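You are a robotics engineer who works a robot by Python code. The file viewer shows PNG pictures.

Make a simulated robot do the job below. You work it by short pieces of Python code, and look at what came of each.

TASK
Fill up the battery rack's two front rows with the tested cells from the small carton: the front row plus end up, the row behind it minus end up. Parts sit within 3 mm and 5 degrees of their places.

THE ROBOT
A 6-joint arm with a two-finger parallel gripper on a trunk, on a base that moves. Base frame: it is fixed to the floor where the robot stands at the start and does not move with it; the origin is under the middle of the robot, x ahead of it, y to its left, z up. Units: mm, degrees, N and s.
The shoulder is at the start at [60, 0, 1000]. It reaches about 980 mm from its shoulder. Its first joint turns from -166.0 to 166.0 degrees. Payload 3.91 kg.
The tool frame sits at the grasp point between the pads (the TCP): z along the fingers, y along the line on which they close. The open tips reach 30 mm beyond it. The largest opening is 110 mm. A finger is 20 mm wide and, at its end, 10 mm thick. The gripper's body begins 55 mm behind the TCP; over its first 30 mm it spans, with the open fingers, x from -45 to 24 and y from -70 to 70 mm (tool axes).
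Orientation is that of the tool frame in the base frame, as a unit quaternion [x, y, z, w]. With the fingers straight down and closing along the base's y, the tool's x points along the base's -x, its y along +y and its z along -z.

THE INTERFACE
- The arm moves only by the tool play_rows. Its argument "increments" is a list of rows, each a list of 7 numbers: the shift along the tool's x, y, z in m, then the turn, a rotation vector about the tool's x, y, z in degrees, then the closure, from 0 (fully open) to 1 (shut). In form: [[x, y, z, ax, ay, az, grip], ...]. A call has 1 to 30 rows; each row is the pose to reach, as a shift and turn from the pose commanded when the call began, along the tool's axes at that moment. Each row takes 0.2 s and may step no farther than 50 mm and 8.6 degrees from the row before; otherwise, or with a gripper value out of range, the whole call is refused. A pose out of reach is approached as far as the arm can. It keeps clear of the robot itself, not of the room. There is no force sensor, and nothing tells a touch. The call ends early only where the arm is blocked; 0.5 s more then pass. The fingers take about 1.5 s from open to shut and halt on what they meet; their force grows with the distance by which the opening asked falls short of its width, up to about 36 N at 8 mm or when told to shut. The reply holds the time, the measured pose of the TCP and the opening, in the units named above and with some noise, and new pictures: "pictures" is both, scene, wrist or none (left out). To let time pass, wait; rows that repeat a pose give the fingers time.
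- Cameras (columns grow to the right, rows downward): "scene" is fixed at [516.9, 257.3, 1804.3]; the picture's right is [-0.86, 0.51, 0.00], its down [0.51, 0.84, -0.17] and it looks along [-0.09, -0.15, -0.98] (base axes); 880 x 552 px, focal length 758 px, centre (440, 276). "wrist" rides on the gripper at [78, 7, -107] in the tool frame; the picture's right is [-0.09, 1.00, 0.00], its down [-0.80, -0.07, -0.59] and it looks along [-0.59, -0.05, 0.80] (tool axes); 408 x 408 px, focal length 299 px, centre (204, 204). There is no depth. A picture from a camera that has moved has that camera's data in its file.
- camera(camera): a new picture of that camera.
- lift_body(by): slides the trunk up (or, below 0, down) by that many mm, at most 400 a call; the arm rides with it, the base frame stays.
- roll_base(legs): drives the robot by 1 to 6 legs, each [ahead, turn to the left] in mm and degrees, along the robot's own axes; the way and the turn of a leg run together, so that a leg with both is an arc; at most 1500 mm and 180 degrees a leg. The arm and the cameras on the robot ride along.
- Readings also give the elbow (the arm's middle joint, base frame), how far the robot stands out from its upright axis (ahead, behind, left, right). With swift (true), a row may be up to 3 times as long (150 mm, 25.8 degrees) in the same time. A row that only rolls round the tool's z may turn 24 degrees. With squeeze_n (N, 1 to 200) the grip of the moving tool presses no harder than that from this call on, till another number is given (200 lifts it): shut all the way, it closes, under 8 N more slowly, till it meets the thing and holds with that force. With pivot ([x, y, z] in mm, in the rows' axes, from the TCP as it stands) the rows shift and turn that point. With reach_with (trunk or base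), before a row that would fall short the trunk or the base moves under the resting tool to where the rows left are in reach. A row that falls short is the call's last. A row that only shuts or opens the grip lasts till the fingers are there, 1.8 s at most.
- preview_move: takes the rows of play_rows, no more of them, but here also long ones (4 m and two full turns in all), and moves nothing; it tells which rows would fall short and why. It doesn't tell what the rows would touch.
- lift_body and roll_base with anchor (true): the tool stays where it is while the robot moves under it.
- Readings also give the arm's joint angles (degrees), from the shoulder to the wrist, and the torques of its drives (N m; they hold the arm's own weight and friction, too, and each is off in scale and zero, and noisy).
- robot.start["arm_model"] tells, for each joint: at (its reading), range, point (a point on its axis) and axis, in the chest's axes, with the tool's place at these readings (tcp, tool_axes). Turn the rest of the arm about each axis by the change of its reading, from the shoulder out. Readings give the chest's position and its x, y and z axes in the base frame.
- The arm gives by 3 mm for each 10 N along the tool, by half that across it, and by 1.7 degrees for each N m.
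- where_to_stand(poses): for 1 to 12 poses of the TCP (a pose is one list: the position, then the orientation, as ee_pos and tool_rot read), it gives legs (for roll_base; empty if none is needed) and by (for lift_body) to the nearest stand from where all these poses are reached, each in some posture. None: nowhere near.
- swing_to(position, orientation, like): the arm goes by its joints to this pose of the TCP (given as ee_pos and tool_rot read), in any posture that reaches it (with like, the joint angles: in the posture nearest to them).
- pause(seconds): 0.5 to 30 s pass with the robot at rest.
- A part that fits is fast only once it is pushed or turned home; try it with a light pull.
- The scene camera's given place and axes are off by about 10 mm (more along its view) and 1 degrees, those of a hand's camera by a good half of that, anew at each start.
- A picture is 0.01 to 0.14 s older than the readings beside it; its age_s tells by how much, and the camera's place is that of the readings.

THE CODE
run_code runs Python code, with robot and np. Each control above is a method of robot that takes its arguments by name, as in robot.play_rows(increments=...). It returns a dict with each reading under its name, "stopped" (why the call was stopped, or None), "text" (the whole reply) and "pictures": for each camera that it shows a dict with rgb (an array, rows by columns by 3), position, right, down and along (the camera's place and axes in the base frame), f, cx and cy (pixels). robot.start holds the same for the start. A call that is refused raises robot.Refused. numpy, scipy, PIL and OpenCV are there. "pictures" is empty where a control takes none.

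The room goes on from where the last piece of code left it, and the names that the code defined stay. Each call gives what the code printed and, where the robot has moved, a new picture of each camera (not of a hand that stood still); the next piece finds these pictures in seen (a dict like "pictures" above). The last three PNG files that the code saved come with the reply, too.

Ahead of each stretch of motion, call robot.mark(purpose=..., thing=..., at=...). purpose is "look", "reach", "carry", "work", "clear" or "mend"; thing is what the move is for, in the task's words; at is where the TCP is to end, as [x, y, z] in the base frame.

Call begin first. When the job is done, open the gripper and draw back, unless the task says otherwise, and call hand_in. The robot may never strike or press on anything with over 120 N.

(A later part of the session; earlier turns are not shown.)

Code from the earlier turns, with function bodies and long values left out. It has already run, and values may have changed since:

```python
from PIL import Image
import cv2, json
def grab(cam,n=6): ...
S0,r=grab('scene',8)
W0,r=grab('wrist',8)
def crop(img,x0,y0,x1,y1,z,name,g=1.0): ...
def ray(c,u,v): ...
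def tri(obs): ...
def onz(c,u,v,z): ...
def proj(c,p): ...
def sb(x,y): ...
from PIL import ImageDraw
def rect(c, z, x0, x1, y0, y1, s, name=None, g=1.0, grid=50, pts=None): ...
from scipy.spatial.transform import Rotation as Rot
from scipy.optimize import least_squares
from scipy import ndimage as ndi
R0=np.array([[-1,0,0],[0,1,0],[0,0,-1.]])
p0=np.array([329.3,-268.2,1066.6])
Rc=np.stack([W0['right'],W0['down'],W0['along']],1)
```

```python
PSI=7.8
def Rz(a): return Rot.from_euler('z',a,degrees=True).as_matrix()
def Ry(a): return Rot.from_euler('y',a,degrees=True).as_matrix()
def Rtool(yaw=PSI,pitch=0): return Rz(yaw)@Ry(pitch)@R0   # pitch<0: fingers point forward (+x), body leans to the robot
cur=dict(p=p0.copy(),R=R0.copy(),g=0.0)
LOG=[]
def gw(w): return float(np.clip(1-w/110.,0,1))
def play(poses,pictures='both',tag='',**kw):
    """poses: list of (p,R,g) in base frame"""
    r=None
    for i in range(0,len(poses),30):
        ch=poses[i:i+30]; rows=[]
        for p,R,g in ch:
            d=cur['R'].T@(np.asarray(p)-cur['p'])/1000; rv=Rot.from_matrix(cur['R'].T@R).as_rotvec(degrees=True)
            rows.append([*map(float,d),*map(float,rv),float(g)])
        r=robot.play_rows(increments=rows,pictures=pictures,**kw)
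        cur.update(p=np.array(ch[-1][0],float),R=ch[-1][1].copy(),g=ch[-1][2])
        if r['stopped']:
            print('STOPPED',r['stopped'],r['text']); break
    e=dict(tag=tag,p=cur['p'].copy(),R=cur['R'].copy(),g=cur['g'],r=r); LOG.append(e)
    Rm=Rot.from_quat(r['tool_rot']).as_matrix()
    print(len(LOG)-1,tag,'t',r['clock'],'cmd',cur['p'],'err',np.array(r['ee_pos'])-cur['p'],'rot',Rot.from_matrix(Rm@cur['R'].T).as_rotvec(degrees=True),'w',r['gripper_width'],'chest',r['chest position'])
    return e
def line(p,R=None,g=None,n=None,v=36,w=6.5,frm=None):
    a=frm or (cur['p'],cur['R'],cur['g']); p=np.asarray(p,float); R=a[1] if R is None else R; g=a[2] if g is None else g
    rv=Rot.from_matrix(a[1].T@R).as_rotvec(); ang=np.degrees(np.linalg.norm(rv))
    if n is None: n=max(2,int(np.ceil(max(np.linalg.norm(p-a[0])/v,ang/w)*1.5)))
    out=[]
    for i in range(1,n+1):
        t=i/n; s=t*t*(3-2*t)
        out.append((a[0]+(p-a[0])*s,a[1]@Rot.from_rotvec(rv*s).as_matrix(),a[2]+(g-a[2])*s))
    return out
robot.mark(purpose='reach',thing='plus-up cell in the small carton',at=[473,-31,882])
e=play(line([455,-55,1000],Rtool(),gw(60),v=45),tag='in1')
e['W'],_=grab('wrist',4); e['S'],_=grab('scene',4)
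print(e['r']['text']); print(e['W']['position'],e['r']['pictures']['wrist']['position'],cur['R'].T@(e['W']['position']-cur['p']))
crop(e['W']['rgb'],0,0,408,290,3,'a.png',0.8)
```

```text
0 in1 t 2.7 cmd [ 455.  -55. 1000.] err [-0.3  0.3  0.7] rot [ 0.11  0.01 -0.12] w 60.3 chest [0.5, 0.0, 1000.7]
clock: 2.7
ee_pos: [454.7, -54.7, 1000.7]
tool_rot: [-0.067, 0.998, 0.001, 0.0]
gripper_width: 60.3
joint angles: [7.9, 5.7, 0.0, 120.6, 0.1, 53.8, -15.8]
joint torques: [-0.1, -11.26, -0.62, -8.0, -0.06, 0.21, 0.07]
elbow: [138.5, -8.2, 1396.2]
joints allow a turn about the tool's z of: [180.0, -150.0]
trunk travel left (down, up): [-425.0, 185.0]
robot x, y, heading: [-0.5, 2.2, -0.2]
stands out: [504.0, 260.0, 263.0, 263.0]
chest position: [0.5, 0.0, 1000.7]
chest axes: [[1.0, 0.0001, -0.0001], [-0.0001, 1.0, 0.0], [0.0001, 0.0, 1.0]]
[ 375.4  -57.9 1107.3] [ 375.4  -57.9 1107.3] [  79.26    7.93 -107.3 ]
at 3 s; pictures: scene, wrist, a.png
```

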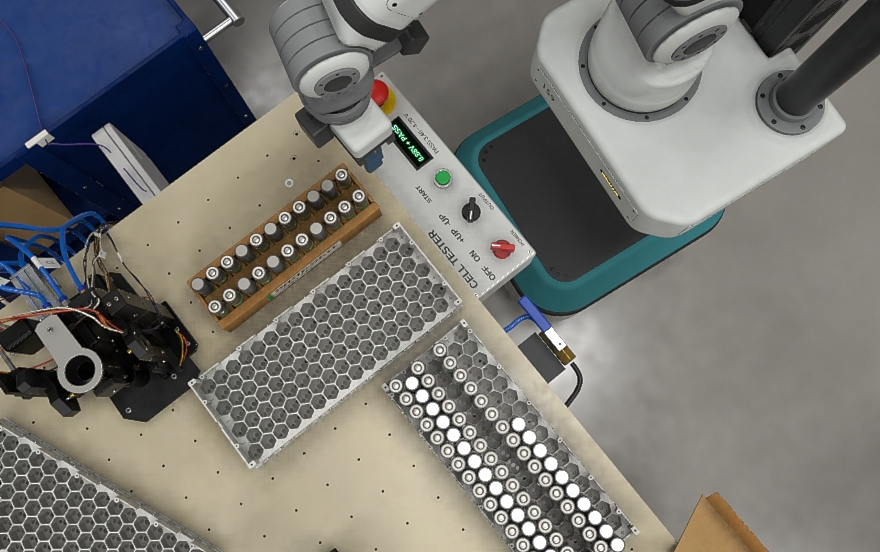

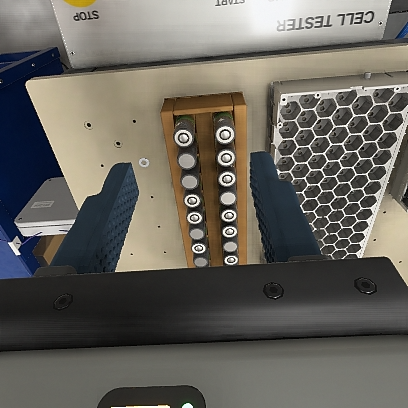

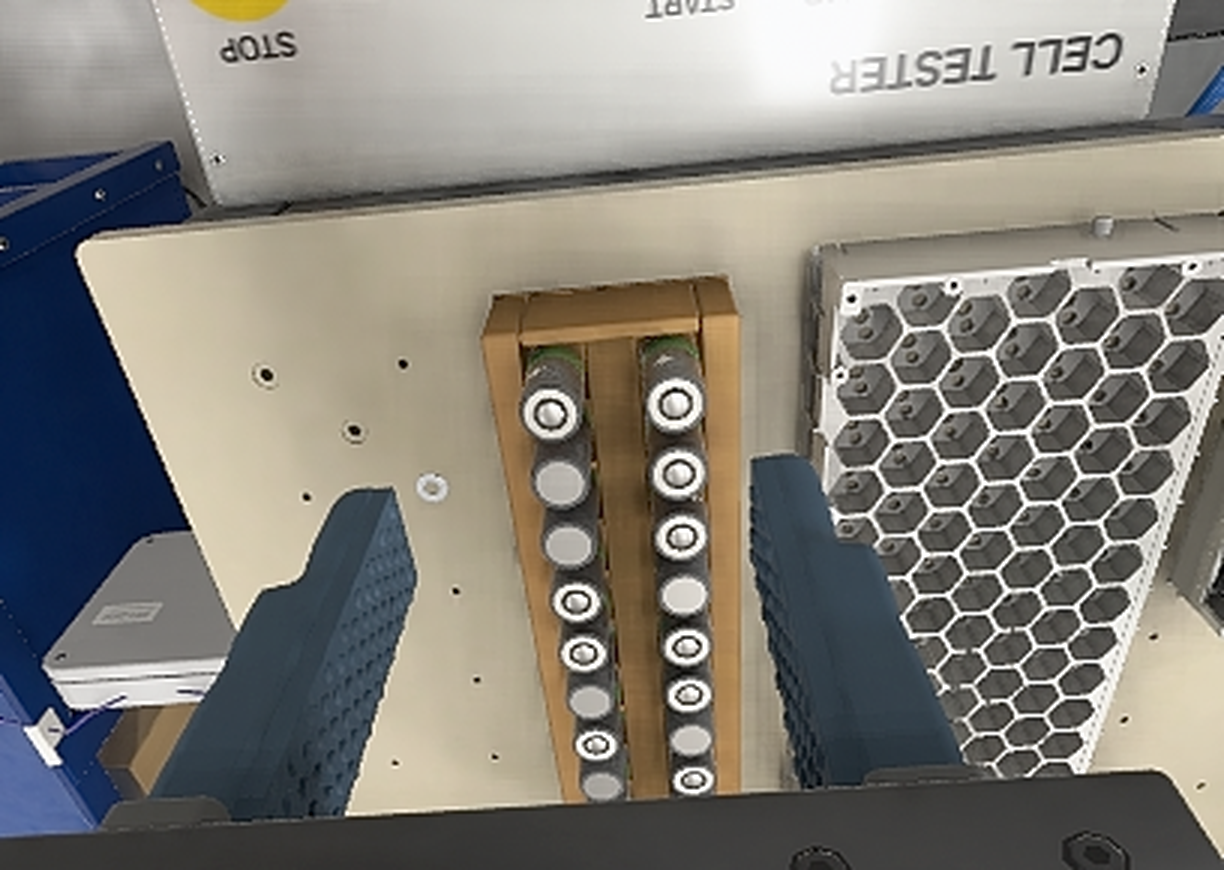

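```python
def gray(c):
    if 'gray' not in c: c['gray']=(c['f32'] if 'f32' in c else c['rgb'].astype(np.float32)).mean(2)
    return c['gray']
def samp(c,uv,im=None):
    im=gray(c) if im is None else im
    return ndi.map_coordinates(im,[uv[...,1]-.5,uv[...,0]-.5],order=1,mode='nearest')
def dot(c,u,v,r=4):
    g=gray(c)
    for it in range(3):
        i,j=int(v),int(u); P=g[i-r:i+r+1,j-r:j+r+1]
        bg=np.median(P); yy,xx=np.mgrid[i-r:i+r+1,j-r:j+r+1]+.5
        w=np.clip(bg-P-0.15*(bg-P.min()),0,None)*(np.hypot(xx-u,yy-v)<(r if it==0 else 2.6))
        u,v=(w*xx).sum()/w.sum(),(w*yy).sum()/w.sum()
    return np.array([u,v])
def topfit(c,P,r0=8.0,dr=2.5,it=3,mask=None,verbose=False):
    """bright disc's outer edge on horizontal plane through P"""
    P=np.array(P,float); a=np.linspace(0,2*np.pi,72,endpoint=False)
    if mask is not None: a=a[mask(a)]
    D=np.stack([np.cos(a),np.sin(a),0*a],1)
    for k in range(it):
        rs=np.arange(r0-dr,r0+dr,0.05)
        I=samp(c,proj(c,P+D[:,None,:]*rs[None,:,None]))
        G=-ndi.gaussian_filter1d(I,8,axis=1,order=1,mode='nearest'); j=G.argmax(1); w=G.max(1)
        E=D[:,:2]*rs[j][:,None]; ok=w>0.3*np.median(w)
        f=least_squares(lambda x:np.hypot(*(E[ok]-x[:2]).T)-x[2],[0,0,r0],loss='cauchy',f_scale=0.15)
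        P[:2]+=f.x[:2]; r0=f.x[2]; dr=max(1.5,dr*0.7)
    return P,r0,np.median(abs(f.fun))
Lpx=[(1072,277),(988,342),(903,407),(817,471),(732,537),(645,603),(557,670),(471,738),(384,804),(297,872),(208,939)]
Rpx=[(967,148),(883,212),(799,277),(715,342),(630,407),(543,471),(457,538),(368,603),(282,672),(194,738),(104,804)]
POL=dict(zip([f'L{i+1}' for i in range(11)],'+++-++-+-++')); POL.update(zip([f'R{i+1}' for i in range(11)],'+--++-+-++-'))
OBS={}  # (view,name)->uv
for row,px in (('L',Lpx),('R',Rpx)):
    for i,q in enumerate(px):
        P,r,er=topfit(S0,onz(S0,*sb(*q),865),7.8,2)
        OBS['S',f'{row}{i+1}']=proj(S0,P); print(row,i+1,POL[f'{row}{i+1}'],P,round(r,2),round(er,2))
W1=LOG[0]['W']
for n,q in dict(R1=(551,412),R2=(561,483),R3=(569,545),R4=(576,602),R5=(583,653),R6=(590,701),R7=(596,745),R8=(601,786),L1=(676,404),L2=(678,474),L3=(681,537),L4=(684,595),L5=(686,647),L6=(688,694),L7=(690,739),L8=(692,779)).items():
    P,r,er=topfit(W1,onz(W1,q[0]/3,q[1]/3,865),7.8,2); OBS[0,n]=proj(W1,P); print(n,P,round(r,2),round(er,2))
for n,q in dict(R1=(1117,584),L2=(1200,609),L3=(1192,651),L4=(1186,689)).items():
    P,r,er=topfit(W0,onz(W0,q[0]/3,q[1]/3,865),7.8,2); OBS[-1,n]=proj(W0,P); print(n,P,round(r,2),round(er,2))
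# table holes in the scene
g=gray(S0); dog=ndi.gaussian_filter(g,3)-ndi.gaussian_filter(g,0.8)
rgb=ndi.median_filter(S0['rgb'],(9,9,1)).astype(int)
tab=(rgb[...,0]-rgb[...,2]>15)&(rgb[...,0]-rgb[...,1]<16)&(rgb[...,0]>110)
pk=(dog==ndi.maximum_filter(dog,7))&(dog>25)&ndi.binary_erosion(tab,iterations=3)
H=[]
for v,u in zip(*np.nonzero(pk)):
    if 5<v<546 and 5<u<874:
        uv=dot(S0,u+.5,v+.5); P=onz(S0,*uv,798); q=Rz(-7.8)@(P-np.array([546.9,-165.8,0])); H.append((uv,q)); print(uv,q[:2]/50.2)
```

```text
L 1 + [467.86 -26.98 865.  ] 7.79 0.17
L 2 + [490.33 -23.89 865.  ] 7.75 0.15
L 3 + [513.14 -20.79 865.  ] 7.79 0.15
L 4 - [535.56 -17.77 865.  ] 7.52 0.14
L 5 + [558.05 -14.52 865.  ] 7.76 0.14
L 6 + [580.7  -11.43 865.  ] 7.8 0.19
L 7 - [603.3   -8.36 865.  ] 7.49 0.15
L 8 + [625.87  -5.06 865.  ] 7.84 0.15
L 9 - [648.36  -2.15 865.  ] 7.53 0.1
L 10 + [670.88   1.03 865.  ] 7.8 0.11
L 11 + [693.22   4.37 865.  ] 7.73 0.15
R 1 + [472.84 -63.03 865.  ] 7.69 0.15
R 2 - [495.39 -59.86 865.  ] 7.47 0.12
R 3 - [517.82 -56.69 865.  ] 7.5 0.19
R 4 + [540.51 -53.53 865.  ] 7.88 0.1
R 5 + [562.98 -50.34 865.  ] 7.82 0.11
R 6 - [585.55 -47.47 865.  ] 7.37 0.13
R 7 + [608.21 -44.12 865.  ] 7.77 0.11
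R 8 - [630.63 -41.19 865.  ] 7.37 0.15
R 9 + [653.27 -37.84 865.  ] 7.78 0.11
R 10 + [675.93 -34.82 865.  ] 7.77 0.1
R 11 - [698.35 -31.77 865.  ] 7.36 0.2
R1 [483.57 -70.18 865.  ] 7.55 0.09
R2 [505.87 -67.05 865.  ] 7.25 0.1
R3 [528.14 -64.04 865.  ] 7.24 0.1
R4 [550.06 -60.89 865.  ] 7.56 0.14
R5 [572.05 -57.95 865.  ] 7.56 0.15
R6 [594.34 -54.88 865.  ] 7.3 0.2
R7 [616.03 -51.94 865.  ] 7.53 0.15
R8 [638.25 -48.58 865.  ] 7.29 0.19
L1 [478.75 -34.5  865.  ] 7.65 0.1
L2 [500.98 -31.48 865.  ] 7.61 0.14
L3 [523.22 -28.49 865.  ] 7.65 0.14
L4 [545.52 -25.38 865.  ] 7.24 0.17
L5 [567.27 -22.48 865.  ] 7.65 0.1
L6 [589.47 -19.31 865.  ] 7.62 0.14
L7 [611.61 -16.48 865.  ] 7.43 0.16
L8 [633.3  -13.37 865.  ] 7.6 0.21
R1 [483.4  -68.96 865.  ] 7.77 0.15
L2 [500.93 -29.98 865.  ] 7.9 0.15
L3 [523.18 -27.2  865.  ] 7.87 0.19
L4 [545.61 -23.95 865.  ] 7.49 0.28
[296.6  134.18] [-1.05  0.08]
[267.31 155.72] [-0.04  0.08]
[293.98 158.56] [-0.57  0.6 ]
[318.5  161.01] [-1.05  1.08]
[237.93 177.81] [0.96 0.08]
[208.09 199.97] [1.97 0.08]
[259.76 205.35] [0.96 1.08]
[178.19 222.29] [2.97 0.08]
[229.86 227.95] [1.97 1.09]
[147.9  245.02] [3.97 0.08]
[115.78 248.95] [ 4.71 -0.37]
[199.72 250.73] [2.97 1.09]
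[ 86.75 251.77] [ 5.37 -0.8 ]
[ 85.01 260.59] [ 5.54 -0.63]
[124.08 264.51] [4.78 0.12]
[117.06 267.98] [4.98 0.08]
[ 85.02 269.52] [ 5.68 -0.42]
[169.16 273.56] [3.98 1.08]
[137.63 280.4 ] [4.75 0.71]
[191.  302.5] [3.98 2.09]
[212.97 331.91] [3.98 3.09]
[365.88 403.92] [1.98 7.12]
[172.93 410.09] [5.99 4.1 ]
[ 33.46 422.52] [9.   2.09]
[ 87.17 428.61] [8.   3.09]
[335.16 428.51] [2.98 7.12]
[141.1  434.72] [6.99 4.1 ]
[389.63 434.72] [1.98 8.12]
[195.2  440.93] [5.99 5.1 ]
[304.13 453.32] [3.99 7.11]
[109.04 459.68] [8.  4.1]
[358.85 459.55] [2.98 8.12]
[163.47 465.94] [7.  5.1]
[413.79 465.93] [1.98 9.13]
[217.96 472.36] [6.   6.11]
[272.79 478.47] [4.99 7.11]
[327.6  484.85] [3.99 8.12]
[382.94 491.35] [2.99 9.13]
[186.09 497.61] [7.   6.11]
[438.18 497.58] [ 1.98 10.14]
[241.05 503.99] [6.   7.11]
[296.23 510.41] [5.   8.12]
[351.59 516.83] [3.99 9.13]
[407.38 523.2 ] [ 2.98 10.14]
[209.04 529.68] [7.   7.11]
[463.13 529.63] [ 1.98 11.15]
[264.47 536.14] [6.   8.12]
[320.15 542.65] [5.   9.13]
at 3 s; pictures: none, as the robot has not moved
```

```python
for uv,q in H:
    a=q[:2]/50.2-np.array([0,0.1]); ij=np.round(a)
    if abs(a-ij).max()<0.07 and not (ij[0]==5 and ij[1]==0): OBS['S',('h',int(ij[0]),int(ij[1]))]=uv
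for ij,q in {(-1,1):(403,364),(0,0):(307,497),(1,1):(456,591),(2,1):(477,680),(3,1):(494,757),(3,0):(395,763),(-1,0):(266,375),(2,7):(1154,636),(3,7):(1124,719),(4,8):(1200,786)}.items():
    OBS[0,('h',*ij)]=dot(W1,q[0]/3,q[1]/3,3)
for ij,q in {(-1,0):(828,555),(0,0):(836,632),(1,0):(843,700),(2,0):(850,761),(1,1):(934,686),(2,1):(935,748)}.items():
    OBS[-1,('h',*ij)]=dot(W0,q[0]/3,q[1]/3,3)
FING=[((1,1),110,(300.6,149.4)),((-1,1),110,(297.1,182.3)),((1,-1),110,(84.8,166)),((-1,-1),110,(96,195.6)),
      ((1,1),60,(752/3,461/3)),((1,-1),60,(391/3,489/3)),((-1,-1),60,(417/3,577/3))]
def ortho(c):
    M=np.stack([c['right'],c['down'],c['along']],1); U,_,V=np.linalg.svd(M); return U@V
def mk(c,p,R):
    q=dict(c); q.update(position=p,right=R[:,0],down=R[:,1],along=R[:,2]); return q
RS=ortho(S0); MR=R0.T@ortho(W0); MP=np.array([78,7.4,-107.])
VIEW={-1:(p0,R0),0:(LOG[0]['p'],LOG[0]['R'])}
rv=lambda x:Rot.from_rotvec(x,degrees=True).as_matrix()
K=dict(f=299.2,cx=204.,cy=204.)
def BA(verbose=True,sp=0.5,sr=0.1):
    global SC,mp,mR,PTS,TAB,DV
    views=sorted({k[0] for k in OBS if k[0]!='S'})
    from collections import Counter
    cnt=Counter(k[1] for k in OBS)
    names=sorted({k[1] for k in OBS if isinstance(k[1],str)})
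    init=[]
    for n in names:
        k=[k for k in OBS if k[1]==n][0]
        c=S0 if k[0]=='S' else mk(K,VIEW[k[0]][0]+VIEW[k[0]][1]@MP,VIEW[k[0]][1]@MR)
        init.append(onz(c,*OBS[k],865 if n[0] in 'LRc' else 821)[:2])
    x0=np.r_[np.zeros(12),545,-165,798,7.8,50,9,865,865,821,np.zeros(6*len(views)),np.ravel(init)]
    def un(x):
        sc=mk(S0,S0['position']+x[:3],rv(x[3:6])@RS); mp=MP+x[6:9]; mR=rv(x[9:12])@MR
        dv=dict(zip(views,x[21:21+6*len(views)].reshape(-1,6)))
        xy=x[21+6*len(views):].reshape(-1,2)
        pts={n:np.r_[a,x[18] if n[0] in 'LR' else x[19] if n[0]=='c' else x[20]] for n,a in zip(names,xy)}
        return sc,mp,mR,dv,pts
    def res(x,split=False):
        sc,mp,mR,dv,pts=un(x); cams={'S':sc}
        for v in views:
            p,R=VIEW[v]; R=rv(dv[v][3:])@R; cams[v]=mk(K,p+dv[v][:3]+R@mp,R@mR)
        Rt=Rz(x[15]); out=[]
        for (v,n),uv in OBS.items():
            P=pts[n] if isinstance(n,str) else x[12:15]+Rt@np.array([n[1],n[2],0])*x[16]
            out.append((proj(cams[v],P)-uv)/0.15)
        ct=mk(K,mp,mR); fo=[(proj(ct,[s[0]*x[17],s[1]*w/2,30])-uv)/0.5 for s,w,uv in FING]
        pr=np.r_[x[:3]/12,x[3:6]/1,x[6:9]/5,x[9:12]/.6,(x[16]-50)/0.5,(x[17]-9.5)/1,(x[19]-866)/10,(x[20]-821)/10,np.ravel([dv[v]/np.r_[sp,sp,sp,sr,sr,sr] for v in views])]
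        if split: return np.array(out)*.15,np.array(fo)*.5
        return np.r_[np.ravel(out),np.ravel(fo),pr]
    f=least_squares(res,x0,loss='soft_l1',f_scale=2,x_scale='jac'); x=f.x
    SC,mp,mR,DV,PTS=un(x); TAB=x[12:21]
    o,fo=res(x,True); sd=np.sqrt(np.diag(np.linalg.pinv(f.jac.T@f.jac)))
    if verbose:
        print('scene',x[:6],'\nmount',x[6:12],sd[6:12],'\ntable',x[12:21],sd[12:21]); 
        for v in ['S']+views:
            m=np.array([k[0]==v for k in OBS]); print(v,m.sum(),'rms',np.sqrt((o[m]**2).mean()).round(2),DV.get(v))
        print('bad',[(k,a) for k,a in zip(OBS,o) if abs(a).max()>0.5]); print('fing',fo.ravel())
BA()
for n in POL: print(n,POL[n],PTS[n])
```

```text
scene [  5.95  -3.46 -12.78  -0.16  -0.29  -0.09] 
mount [ 2.63  6.79  2.34  0.37 -0.43  0.07] [0.34 0.37 0.38 0.1  0.11 0.13] 
table [ 554.18 -164.72  795.44    7.64   50.06    9.38  863.57  866.    821.  ] [ 1.03  0.59  1.34  0.14  0.19  0.13  1.13 10.   10.  ]
S 62 rms 0.06 None
-1 10 rms 0.07 [ 0.36 -0.25  0.05 -0.08 -0.03 -0.09]
0 26 rms 0.07 [-0.37  0.26 -0.03  0.14  0.03  0.01]
bad []
fing [ 0.14  0.16 -0.03 -0.78 -0.54  0.32 -0.58  0.3  -0.76 -0.17  1.53 -0.37  0.86  0.4 ]
L1 + [478.62 -29.64 863.57]
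L2 + [500.9  -26.63 863.57]
L3 + [523.34 -23.68 863.57]
L4 - [545.7  -20.59 863.57]
L5 + [567.78 -17.63 863.57]
L6 + [590.21 -14.53 863.57]
L7 - [612.6  -11.64 863.57]
L8 + [634.84  -8.47 863.57]
L9 - [657.2   -5.59 863.57]
L10 + [679.5   -2.52 863.57]
L11 + [701.63   0.73 863.57]
R1 + [483.46 -65.33 863.57]
R2 - [505.84 -62.23 863.57]
R3 - [528.15 -59.23 863.57]
R4 + [550.41 -56.14 863.57]
R5 + [572.64 -53.16 863.57]
R6 - [595.07 -50.22 863.57]
R7 + [617.32 -47.17 863.57]
R8 - [639.66 -44.05 863.57]
R9 + [662.02 -40.95 863.57]
R10 + [684.46 -38.03 863.57]
R11 - [706.68 -35.08 863.57]
at 3 s; pictures: none, as the robot has not moved
```

```python
def wc(e,useDV=True,img=None):
    i=[k for k,x in enumerate(LOG) if x is e][0]
    p,R=e['p'],e['R']
    if useDV and i in DV: p=p+DV[i][:3]; R=rv(DV[i][3:])@R
    c=mk(e['W'] if img is None else img,p+R@mp,R@mR); c.update(K); return c
C1=wc(LOG[0])
# compare the empty rack in both cameras at several heights
x0,x1,y0,y1=440,560,70,150
for z in np.arange(808,828,1.5):
    a=rect(SC,z,x0,x1,y0,y1,2,grid=0).mean(2); b=rect(C1,z,x0,x1,y0,y1,2,grid=0).mean(2)
    a=a-ndi.gaussian_filter(a,6); b=b-ndi.gaussian_filter(b,6)
    print(z,round(np.corrcoef(a.ravel(),b.ravel())[0,1],3),end='; ')
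crop(W1['rgb'],260,65,408,165,9,'a.png',0.8)
rect(SC,818,380,500,160,520,4.2,'b.png',0.8,grid=20)
```

```text
808.0 -0.067; 809.5 -0.083; 811.0 -0.107; 812.5 -0.089; 814.0 0.245; 815.5 0.758; 817.0 0.538; 818.5 0.032; 820.0 -0.102; 821.5 -0.078; 823.0 -0.049; 824.5 -0.027; 826.0 -0.009; 827.5 0.005;
at 3 s; pictures: a.png, b.png
```

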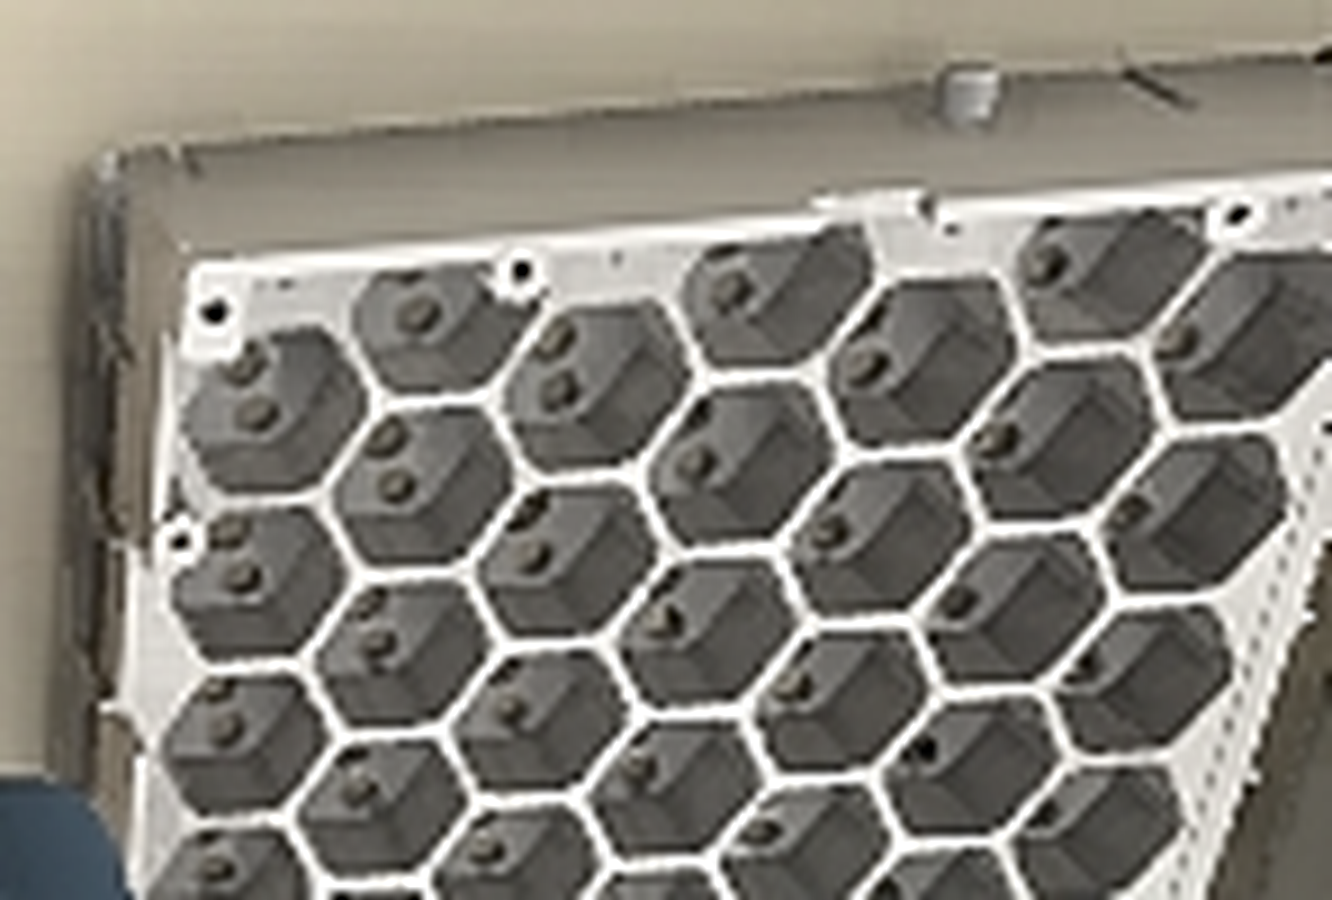

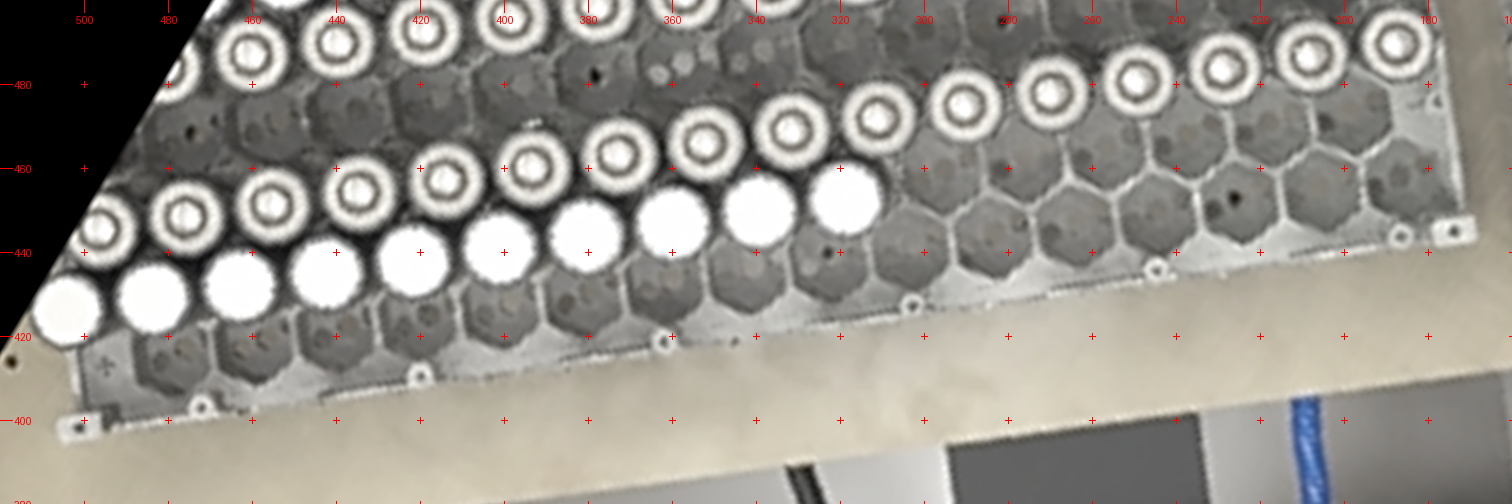

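```python
# cell tops in the rack: rows 2,3,5,6,7 (row 1 = front); index i from the right end
def lat(par,row,i,z=0):
    x,y,yaw,a,b=par[:5]; u=(i-1)*a+(a/2 if row%2==0 else 0); v=(row-1)*b
    return np.array([x,y,z])+Rz(yaw)@np.array([v,u,0])
P,_,_=topfit(SC,onz(SC,370+280/4,305+181/4,866),8,2); print(P)
par=np.r_[P[:2]-(Rz(7.7)@np.array([2*17.3,0,0]))[:2],7.7,19.8,17.3]
T={}
for it in range(2):
  for row,rng in ((2,range(7,17)),(3,range(1,16)),(5,range(1,15)),(6,range(1,14)),(7,range(1,14))):
    for i in rng:
        P,r,er=topfit(SC,lat(par,row,i,866),8,2); T[row,i]=P
  f=least_squares(lambda x:np.ravel([(lat(x,*k)-P)[:2] for k,P in T.items()]),par,loss='soft_l1',f_scale=.2); par=f.x; print(par,f.fun.std(),abs(f.fun).max())
for (row,i),P in T.items():
    if row in(2,3): OBS['S',f'c{row}_{i}']=proj(SC,P)
# hex wall lattice by correlation
def hexscore(c,par,z,cells,d=0):
    pts=[]
    for row,i in cells:
        C=lat(par,row,i,z)
        for k in range(6):
            n=Rz(par[2]+90+60*k)@np.array([1,0,0.]); t=np.cross([0,0,1],n)
            for s in np.linspace(-4.5,4.5,7): pts.append(C+n*par[3]/2+t*s)
    return samp(c,proj(c,np.array(pts))).mean()
from scipy.optimize import minimize
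cells=[(1,i) for i in range(1,7)]+[(2,i) for i in range(1,6)]
f=minimize(lambda x:-hexscore(SC,np.r_[x[:2],par[2:]],816,cells),par[:2],method='Nelder-Mead'); print('hex',f.x,f.fun)
# empty rack pitch
P=onz(C1,260+275/9,65+410/9,816); print(P)
cells=[(r,i) for r in range(2,7) for i in range(2,15)]
def lat2(par,row,i,z): 
    x,y,yaw,a,b=par[:5]; return np.array([x,y,z])+Rz(yaw)@np.array([(i-1)*a-(a/2 if row%2==0 else 0),(row-1)*b,0])
def hs2(c,par,z,cells):
    pts=[]
    for row,i in cells:
        C=lat2(par,row,i,z)
        for k in range(6):
            n=Rz(par[2]+60*k)@np.array([1,0,0.]); t=np.cross([0,0,1],n)
            for s in np.linspace(-4.5,4.5,5): pts.append(C+n*par[3]/2+t*s)
    return samp(c,proj(c,np.array(pts))).mean()
f=minimize(lambda x:-hs2(SC,x,816,cells),np.r_[P[:2],7,19.8,17.3],method='Powell'); print('empty',f.x,f.fun); pe=f.x
for z in (816,803,801,799): print(z,onz(C1,260+257/9,65+414/9,z),lat2(pe,1,1,z),onz(C1,260+868/9,65+368/9,z),lat2(pe,5,1,z))
```

```text
[491.2  190.57 866.  ]
[457.45 185.53   8.17  19.79  17.1 ] 0.12848545211118217 0.34818705531750993
[457.45 185.53   8.17  19.79  17.09] 0.12897941331686177 0.34934864031436064
hex [456.99 185.6 ] -157.89822387695312
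[471.26  36.33 816.  ]
empty [471.66  36.58   7.34  19.81  17.13] -186.20555
816 [471.79  34.48 816.  ] [471.66  36.58 816.  ] [463.68  98.87 816.  ] [462.91 104.54 816.  ]
803 [476.24  38.37 803.  ] [471.66  36.58 803.  ] [467.76 105.66 803.  ] [462.91 104.54 803.  ]
801 [476.93  38.97 801.  ] [471.66  36.58 801.  ] [468.39 106.7  801.  ] [462.91 104.54 801.  ]
799 [477.61  39.56 799.  ] [471.66  36.58 799.  ] [469.02 107.75 799.  ] [462.91 104.54 799.  ]
at 3 s; pictures: none, as the robot has not moved
```

```python
RACK=np.array([457.2,185.55,8.17,19.8,17.13])
P=PTS['L1']
e=play(line([P[0],P[1],908],Rtool(),gw(27),n=7),tag='hoverL1')
e['W'],_=grab('wrist',4)
c=wc(e)
for n in ['L1','L2','L3','R1','R2','R3']:
    Q,r,er=topfit(c,PTS[n],7.7,2); print(n,Q-PTS[n],round(r,2),round(er,2),proj(c,Q))
crop(e['W']['rgb'],80,40,320,280,5,'a.png',0.8)
```

```text
1 hoverL1 t 4.8 cmd [478.62 -29.64 908.  ] err [-0.22  1.94 -0.8 ] rot [-0.34 -0.02 -0.  ] w 32.3 chest [0.5, 0.0, 1000.7]
L1 [ 0.66 -1.03  0.  ] 7.59 0.06 [191.4  161.63]
L2 [ 0.83 -1.02  0.  ] 7.63 0.09 [195.57 194.43]
L3 [ 0.88 -0.85  0.  ] 7.6 0.06 [199.32 222.74]
R1 [ 0.52 -1.31  0.  ] 7.5 0.09 [128.15 166.13]
R2 [ 0.29 -1.08  0.  ] 8.31 0.43 [137.38 197.87]
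R3 [0.08 1.77 0.  ] 6.87 0.53 [149.21 225.41]
at 5 s; pictures: scene, wrist, a.png
```

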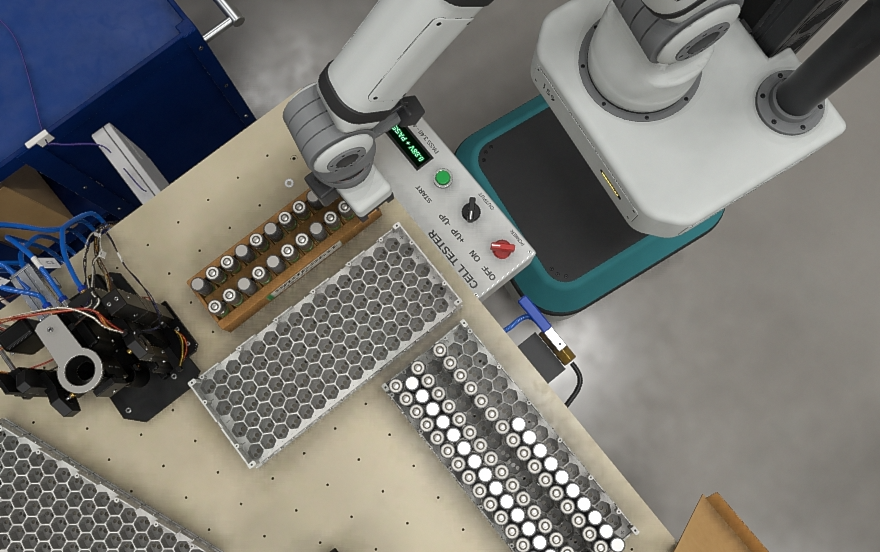

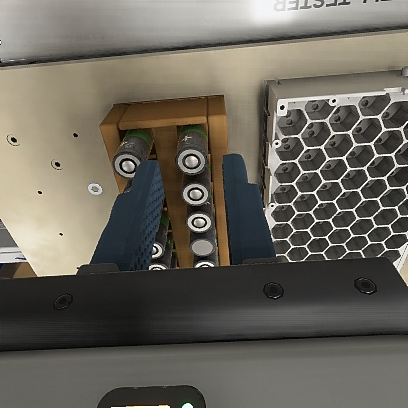

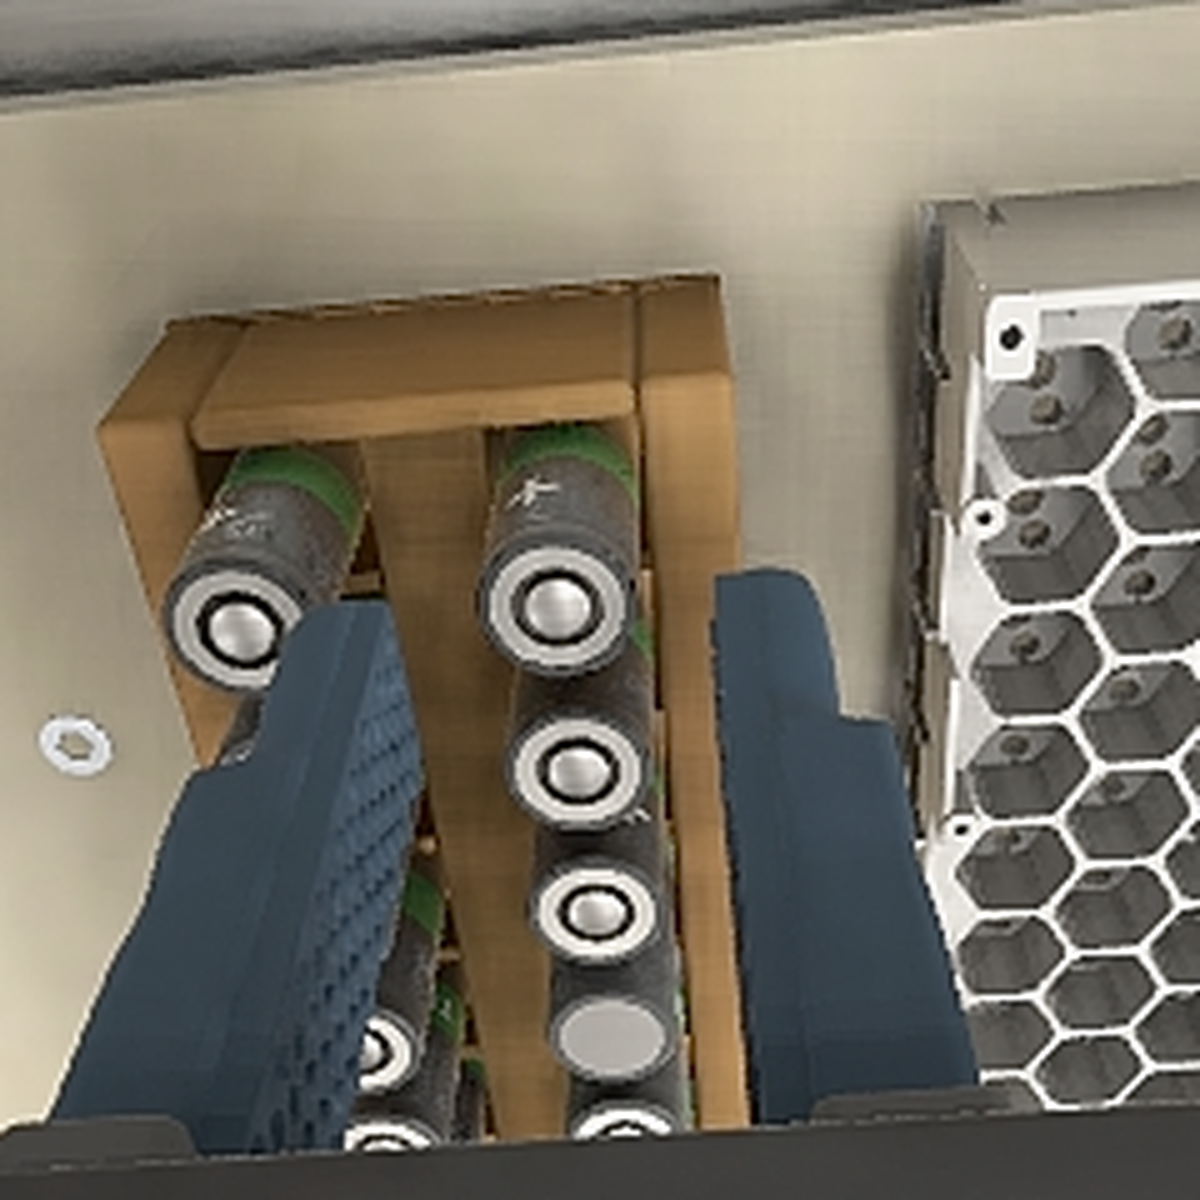

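```python
def hole(i,j): return TAB[:3]+Rz(TAB[3])@np.array([i,j,0])*TAB[4]
e=LOG[1]; c=wc(e)
for n in ['L1','L2','L3','L4']:
    Q,r,er=topfit(c,PTS[n],7.7,2); OBS[1,n]=proj(c,Q)
Q,r,er=topfit(c,PTS['R1'],7.7,1.5); OBS[1,'R1']=proj(c,Q)
for ij in [(-1,0),(-1,1),(0,0),(1,1),(1,0)]:
    uv=proj(c,hole(*ij)); d=dot(c,*uv,4); print(ij,uv,d)
    if ij!=(1,0): OBS[1,('h',*ij)]=d
VIEW[1]=(e['p'],e['R'])
BA(sp=0.8,sr=0.2)
def reported(e):
    W=e['W']; R=ortho(W)@MR.T; p=W['position']-R@MP
    return p-e['p'],Rot.from_matrix(R@e['R'].T).as_rotvec(degrees=True)
for e in LOG: print(reported(e),np.array(e['r']['ee_pos'])-e['p'], e['r']['pictures']['wrist']['position'],e['W']['position'])
print(seen['wrist']['position'])
```

```text
(-1, 0) [ 15.01 139.89] [ 13.69 139.96]
(-1, 1) [ 76.97 134.87] [ 75.57 135.32]
(0, 0) [ 41.26 192.19] [ 39.99 192.55]
(1, 1) [111.9  230.78] [111.44 232.96]
(1, 0) [ 62.18 233.86] [ 61.13 234.29]
scene [  5.54  -4.74 -13.07  -0.14  -0.28  -0.08] 
mount [ 2.58  7.07  2.34  0.49 -0.4   0.04] [0.4  0.48 0.4  0.13 0.14 0.14] 
table [ 553.58 -164.91  796.85    7.65   49.97    9.4   864.66  866.    821.  ] [ 1.02  0.67  1.31  0.16  0.19  0.13  1.1  10.   10.  ]
S 87 rms 0.05 None
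-1 10 rms 0.07 [ 0.51 -0.02  0.26 -0.01 -0.11 -0.11]
0 26 rms 0.08 [-0.69 -0.46  0.53  0.3  -0.02  0.02]
1 9 rms 0.34 [ 0.12  0.51 -0.79 -0.19  0.08 -0.03]
bad [((1, ('h', 1, 1)), array([-0.43, -1.31]))]
fing [ 0.16  0.31 -0.03 -0.56 -0.52  0.16 -0.58  0.2  -0.78 -0.09  1.51 -0.46  0.83  0.37]
(array([-1.57,  0.52,  0.12]), array([0.06, 0.13, 0.04])) [-0.3  0.3  0.7] [ 375.4  -57.9 1107.3] [ 375.4  -57.9 1107.3]
(array([ 0.39,  0.68, -0.45]), array([-0.31, -0.12,  0.05])) [-0.22  1.94 -0.8 ] [ 400.5  -31.7 1014.4] [ 400.5  -31.7 1014.4]
[ 400.5  -31.7 1014.4]
at 5 s; pictures: none, as the robot has not moved
```

```python
del OBS[1,('h',1,1)]
BA(False,sp=0.6,sr=0.2); print(TAB,mp)
P=PTS['L1']
GG=gw(12.5)
cur['g']=gw(26)
pg=np.array([P[0],P[1],P[2]+20])
rows=line(pg,n=4)
e=play(rows+[(pg,cur['R'],gw(26)),(pg,cur['R'],GG),(pg,cur['R'],GG)],tag='gripL1')
e['W'],_=grab('wrist',4)
crop(e['W']['rgb'],120,80,280,280,5,'a.png',0.8)
```

```text
[ 553.52 -165.01  796.7     7.59   49.91    9.39  864.63  866.    821.  ] [  80.56   14.45 -104.68]
2 gripL1 t 6.6 cmd [478.31 -30.29 884.63] err [-0.11 -0.11 -0.93] rot [-0.24  0.1  -0.  ] w 17.0 chest [0.5, 0.1, 1000.8]
at 7 s; pictures: scene, wrist, a.png
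```

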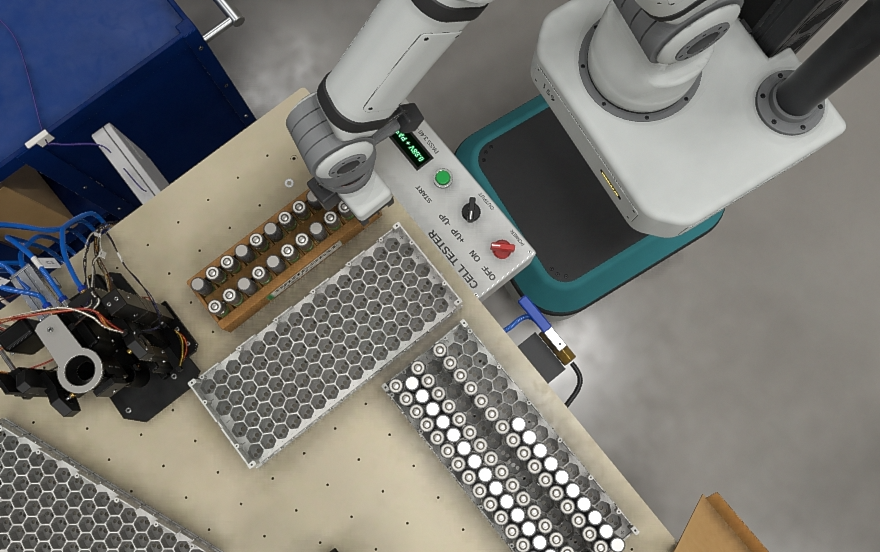

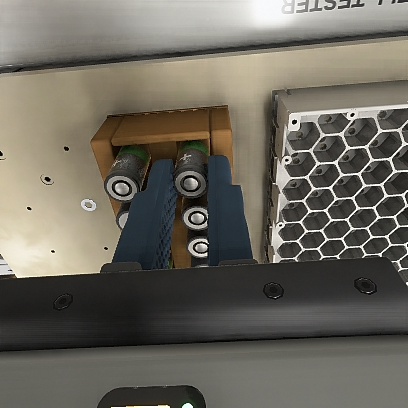

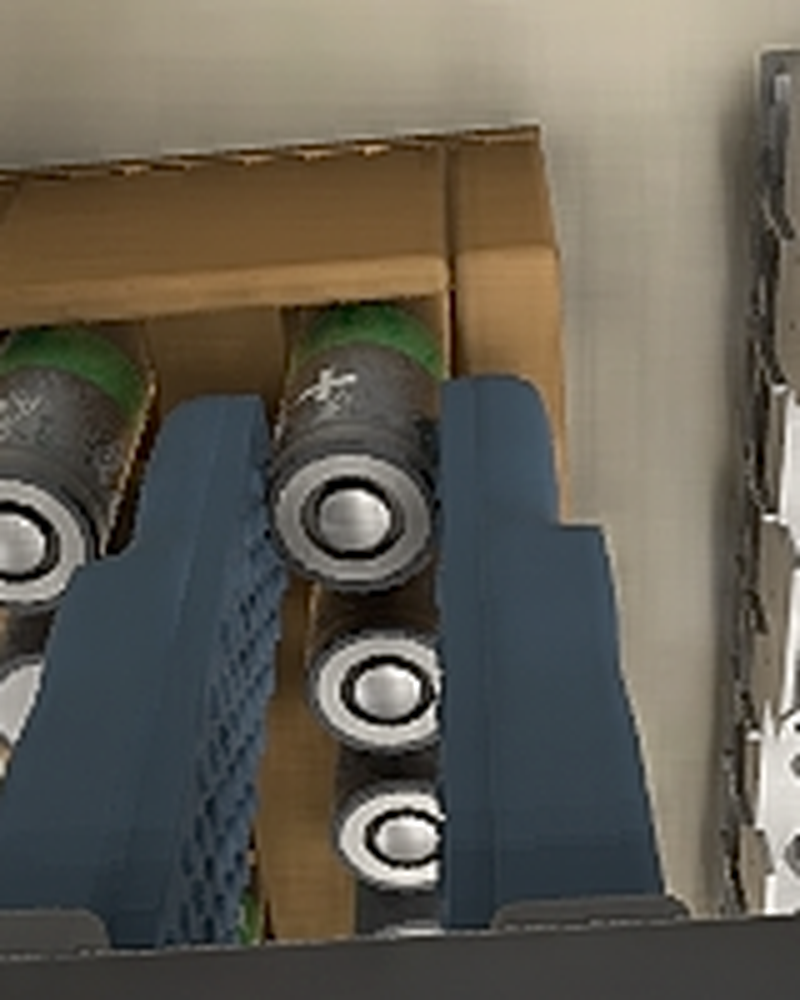

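```python
def path(wps,R=None,g=None,vmax=46,acc=16,rad=35,wmax=7.5,rot=(0.15,0.85),frm=None,vend=0):
    """polyline with rounded corners, sampled for 0.2 s rows. R is reached between path fractions rot"""
    a=frm or (cur['p'],cur['R'],cur['g']); Pn=[np.array(a[0],float)]+[np.array(w,float) for w in wps]
    R=a[1] if R is None else R; g=a[2] if g is None else g
    rads=rad if np.iterable(rad) else [rad]*len(Pn)
    pts=[Pn[0]]
    for k in range(1,len(Pn)-1):
        d0=Pn[k]-Pn[k-1]; d1=Pn[k+1]-Pn[k]; l0,l1=np.linalg.norm(d0),np.linalg.norm(d1)
        r0=min(rads[k-1],l0*(1 if k==1 else .5)); r1=min(rads[k-1]*1.6,l1*(0.9 if k==len(Pn)-2 else .5)) if abs(d0[2])>abs(d1[2]) else min(rads[k-1],l1*(0.9 if k==len(Pn)-2 else .5))
        if abs(d0[2])<=abs(d1[2]): r0=min(rads[k-1]*1.6,l0*(0.9 if k==1 else .5))
        A=Pn[k]-d0/l0*r0; B=Pn[k]+d1/l1*r1
        for t in np.linspace(0,1,15): pts.append((1-t)**2*A+2*t*(1-t)*Pn[k]+t*t*B)
    pts.append(Pn[-1]); pts=np.array(pts)
    s=np.r_[0,np.cumsum(np.linalg.norm(np.diff(pts,axis=0),axis=1))]; L=s[-1]
    S=np.linspace(0,L,400); Q=np.stack([np.interp(S,s,pts[:,k]) for k in range(3)],1); ds=S[1]
    rvv=Rot.from_matrix(a[1].T@R).as_rotvec(); ang=np.degrees(np.linalg.norm(rvv))
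    t=np.clip((S/L-rot[0])/(rot[1]-rot[0]),0,1); F=0.5*t+0.5*t*t*(3-2*t)
    Tn=np.gradient(Q,ds,axis=0); kap=np.linalg.norm(np.gradient(ndi.gaussian_filter1d(Tn,6,axis=0),ds,axis=0),axis=1)
    v=np.minimum(vmax,np.sqrt(1.5*acc/np.maximum(kap,1e-6))); v=np.minimum(v,wmax/np.maximum(np.gradient(F,ds)*ang,1e-6))
    v[0]=0.01; v[-1]=max(vend,0.01)
    for i in range(1,400): v[i]=min(v[i],np.sqrt(v[i-1]**2+2*acc*ds))
    for i in range(398,-1,-1): v[i]=min(v[i],np.sqrt(v[i+1]**2+2*acc*0.7*ds))
    T=np.r_[0,np.cumsum(2*ds/(v[1:]+v[:-1]))]; n=int(np.ceil(T[-1])); out=[]
    for tt in np.linspace(0,T[-1],n+1)[1:]:
        si=np.interp(tt,T,S); out.append((np.array([np.interp(si,S,Q[:,k]) for k in range(3)]),a[1]@Rot.from_rotvec(rvv*np.interp(si,S,F)).as_matrix(),g))
    return out
tgt=lat(RACK,1,16,0); print(tgt)
robot.mark(purpose='carry',thing='plus-up cell to the front row of the battery rack',at=[tgt[0],tgt[1],897])
p=cur['p']
rows=path([[p[0],p[1],972],[432,300,972]],Rtool(8.17),rad=35)
print(np.array([r[0] for r in rows]))
e=play(rows,tag='carry1')
e['W'],_=grab('wrist',4)
crop(e['W']['rgb'],0,0,408,280,3.5,'a.png',0.8)
```

```text
[414.99 479.54   0.  ]
[[478.31 -30.29 892.53]
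 [478.31 -30.29 916.22]
 [478.07 -28.54 948.08]
 [475.31  -8.84 966.93]
 [469.65  31.51 972.  ]
 [463.3   76.76 972.  ]
 [456.96 122.01 972.  ]
 [450.61 167.26 972.  ]
 [444.28 212.41 972.  ]
 [438.91 250.72 972.  ]
 [435.07 278.09 972.  ]
 [432.77 294.51 972.  ]
 [432.   300.   972.  ]]
3 carry1 t 9.5 cmd [432. 300. 972.] err [-0.2  0.9 -1.9] rot [-0.13  0.22  0.09] w 17.0 chest [0.4, 0.1, 1000.8]
at 10 s; pictures: scene, wrist, a.png
```

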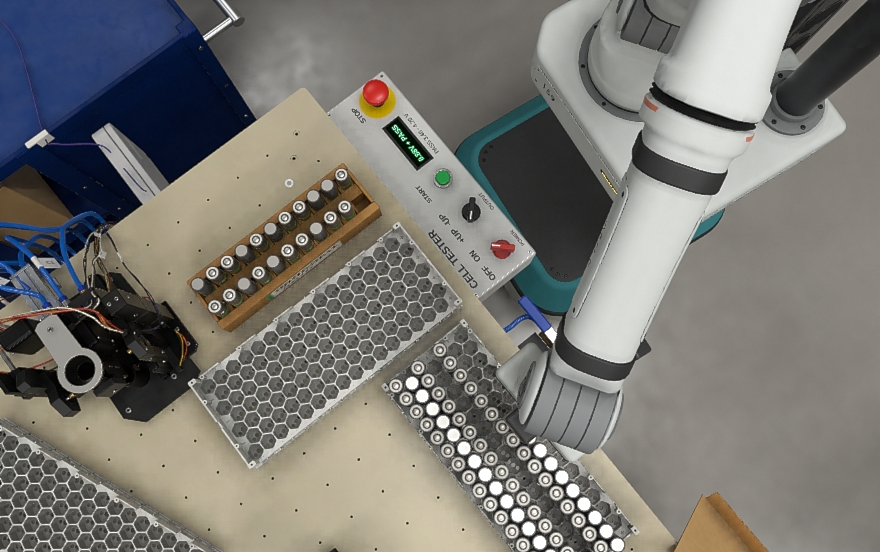

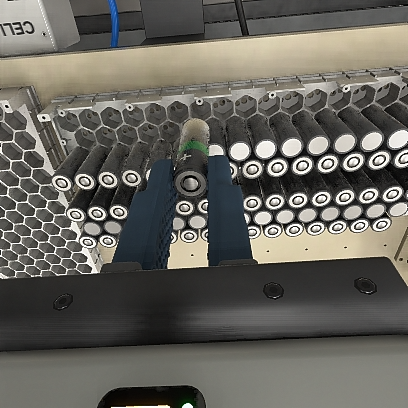

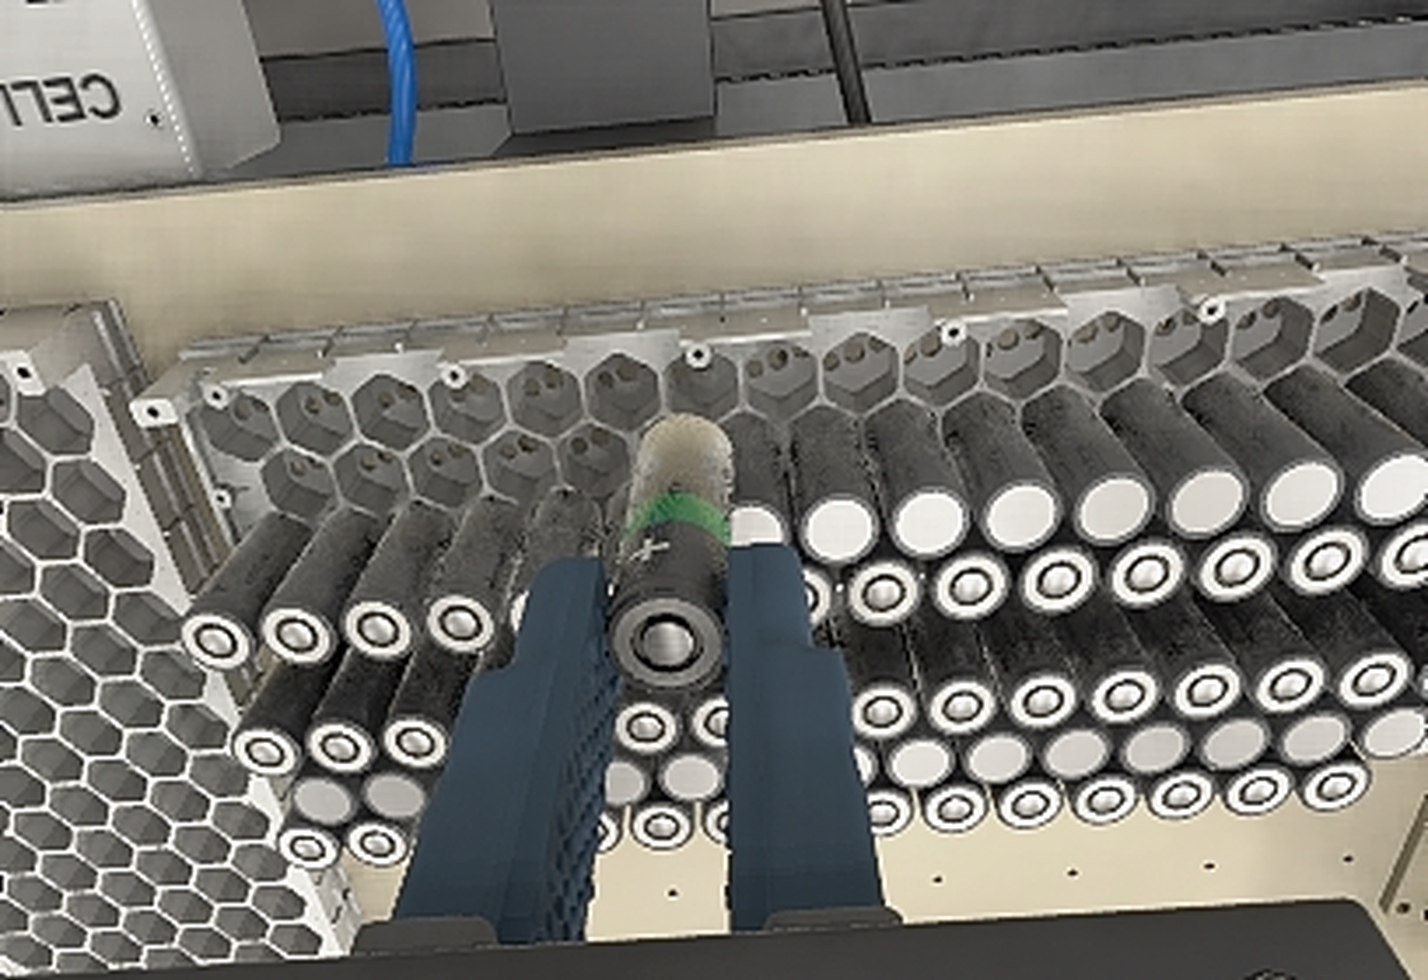

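```python
e=LOG[3]; c=wc(e)
for (row,i),P in T.items():
    if row in(5,7): OBS['S',f'c{row}_{i}']=proj(S0 if False else SCT,P) if 'SCT' in globals() else proj(SC,topfit(SC,P,8,2)[0])
vis=[(2,i) for i in range(8,14)]+[(3,i) for i in (1,2,3,4,9,10,11,12,13,14)]+[(5,i) for i in (1,2,3,10,11,12,13,14)]+[(7,i) for i in (1,2,10,11,12,13)]
for k in vis:
    P=lat(RACK,*k,866); Q,r,er=topfit(c,P,7.6,2); print(k,(Q-P)[:2],round(r,2),round(er,2))
    if er<0.25 and 7<r<8.2: OBS[3,f'c{k[0]}_{k[1]}']=proj(c,Q)
for ij in [(2,8),(2,9),(2,10),(2,11),(2,12),(2,13),(2,14)]:
    uv=proj(c,hole(*ij)); 
    if uv[0]<400: print(ij,uv,dot(c,*uv,3))
VIEW[3]=(e['p'],e['R'])
BA(sp=0.6,sr=0.2)
```

```text
(2, 8) [ 2.58 -0.28] 7.32 0.1
(2, 9) [ 2.59 -0.16] 7.31 0.12
(2, 10) [2.62 0.02] 7.28 0.09
(2, 11) [2.6 0.2] 7.25 0.08
(2, 12) [2.61 0.3 ] 7.29 0.07
(2, 13) [2.57 0.47] 7.25 0.07
(3, 1) [ 2.47 -1.42] 7.62 0.11
(3, 2) [ 2.45 -1.29] 7.62 0.12
(3, 3) [ 2.4  -1.14] 7.61 0.11
(3, 4) [ 2.46 -0.99] 7.64 0.1
(3, 9) [ 2.36 -0.31] 7.66 0.15
(3, 10) [ 2.48 -0.17] 7.66 0.13
(3, 11) [ 2.49 -0.1 ] 7.66 0.11
(3, 12) [2.51 0.01] 7.61 0.1
(3, 13) [2.59 0.11] 7.63 0.1
(3, 14) [2.65 0.24] 7.66 0.12
(5, 1) [ 1.57 -0.68] 8.31 0.44
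(5, 2) [ 2.46 -1.11] 7.72 0.12
(5, 3) [-0.31  0.26] 6.38 0.56
(5, 10) [ 2.81 -0.24] 7.74 0.11
(5, 11) [ 2.71 -0.12] 7.68 0.12
(5, 12) [ 2.86 -0.03] 7.64 0.11
(5, 13) [ 0.57 -0.08] 5.75 0.47
(5, 14) [2.89 0.27] 7.67 0.1
(7, 1) [1.5  1.36] 6.34 0.39
(7, 2) [0.95 1.12] 6.38 0.58
(7, 10) [ 2.73 -0.34] 7.6 0.1
(7, 11) [ 2.89 -0.21] 7.61 0.15
(7, 12) [ 0.52 -0.55] 5.35 0.42
(7, 13) [ 2.88 -0.07] 7.57 0.13
(2, 8) [147.82 226.8 ] [151.27 227.83]
(2, 9) [187.72 224.59] [187.58 225.64]
(2, 10) [228.2  222.34] [230.66 223.45]
(2, 11) [269.27 220.06] [271.82 222.5 ]
(2, 12) [310.96 217.75] [312.36 221.8 ]
code7:14: RuntimeWarning: invalid value encountered in scalar divide
  u,v=(w*xx).sum()/w.sum(),(w*yy).sum()/w.sum()
Traceback (most recent call last):
  File "code15", line 11, in <module>
    if uv[0]<400: print(ij,uv,dot(c,*uv,3))
                              ~~~^^^^^^^^^
  File "code7", line 11, in dot
    i,j=int(v),int(u); P=g[i-r:i+r+1,j-r:j+r+1]
        ~~~^^^
ValueError: cannot convert float NaN to integer
at 10 s; pictures: none, as the robot has not moved
```

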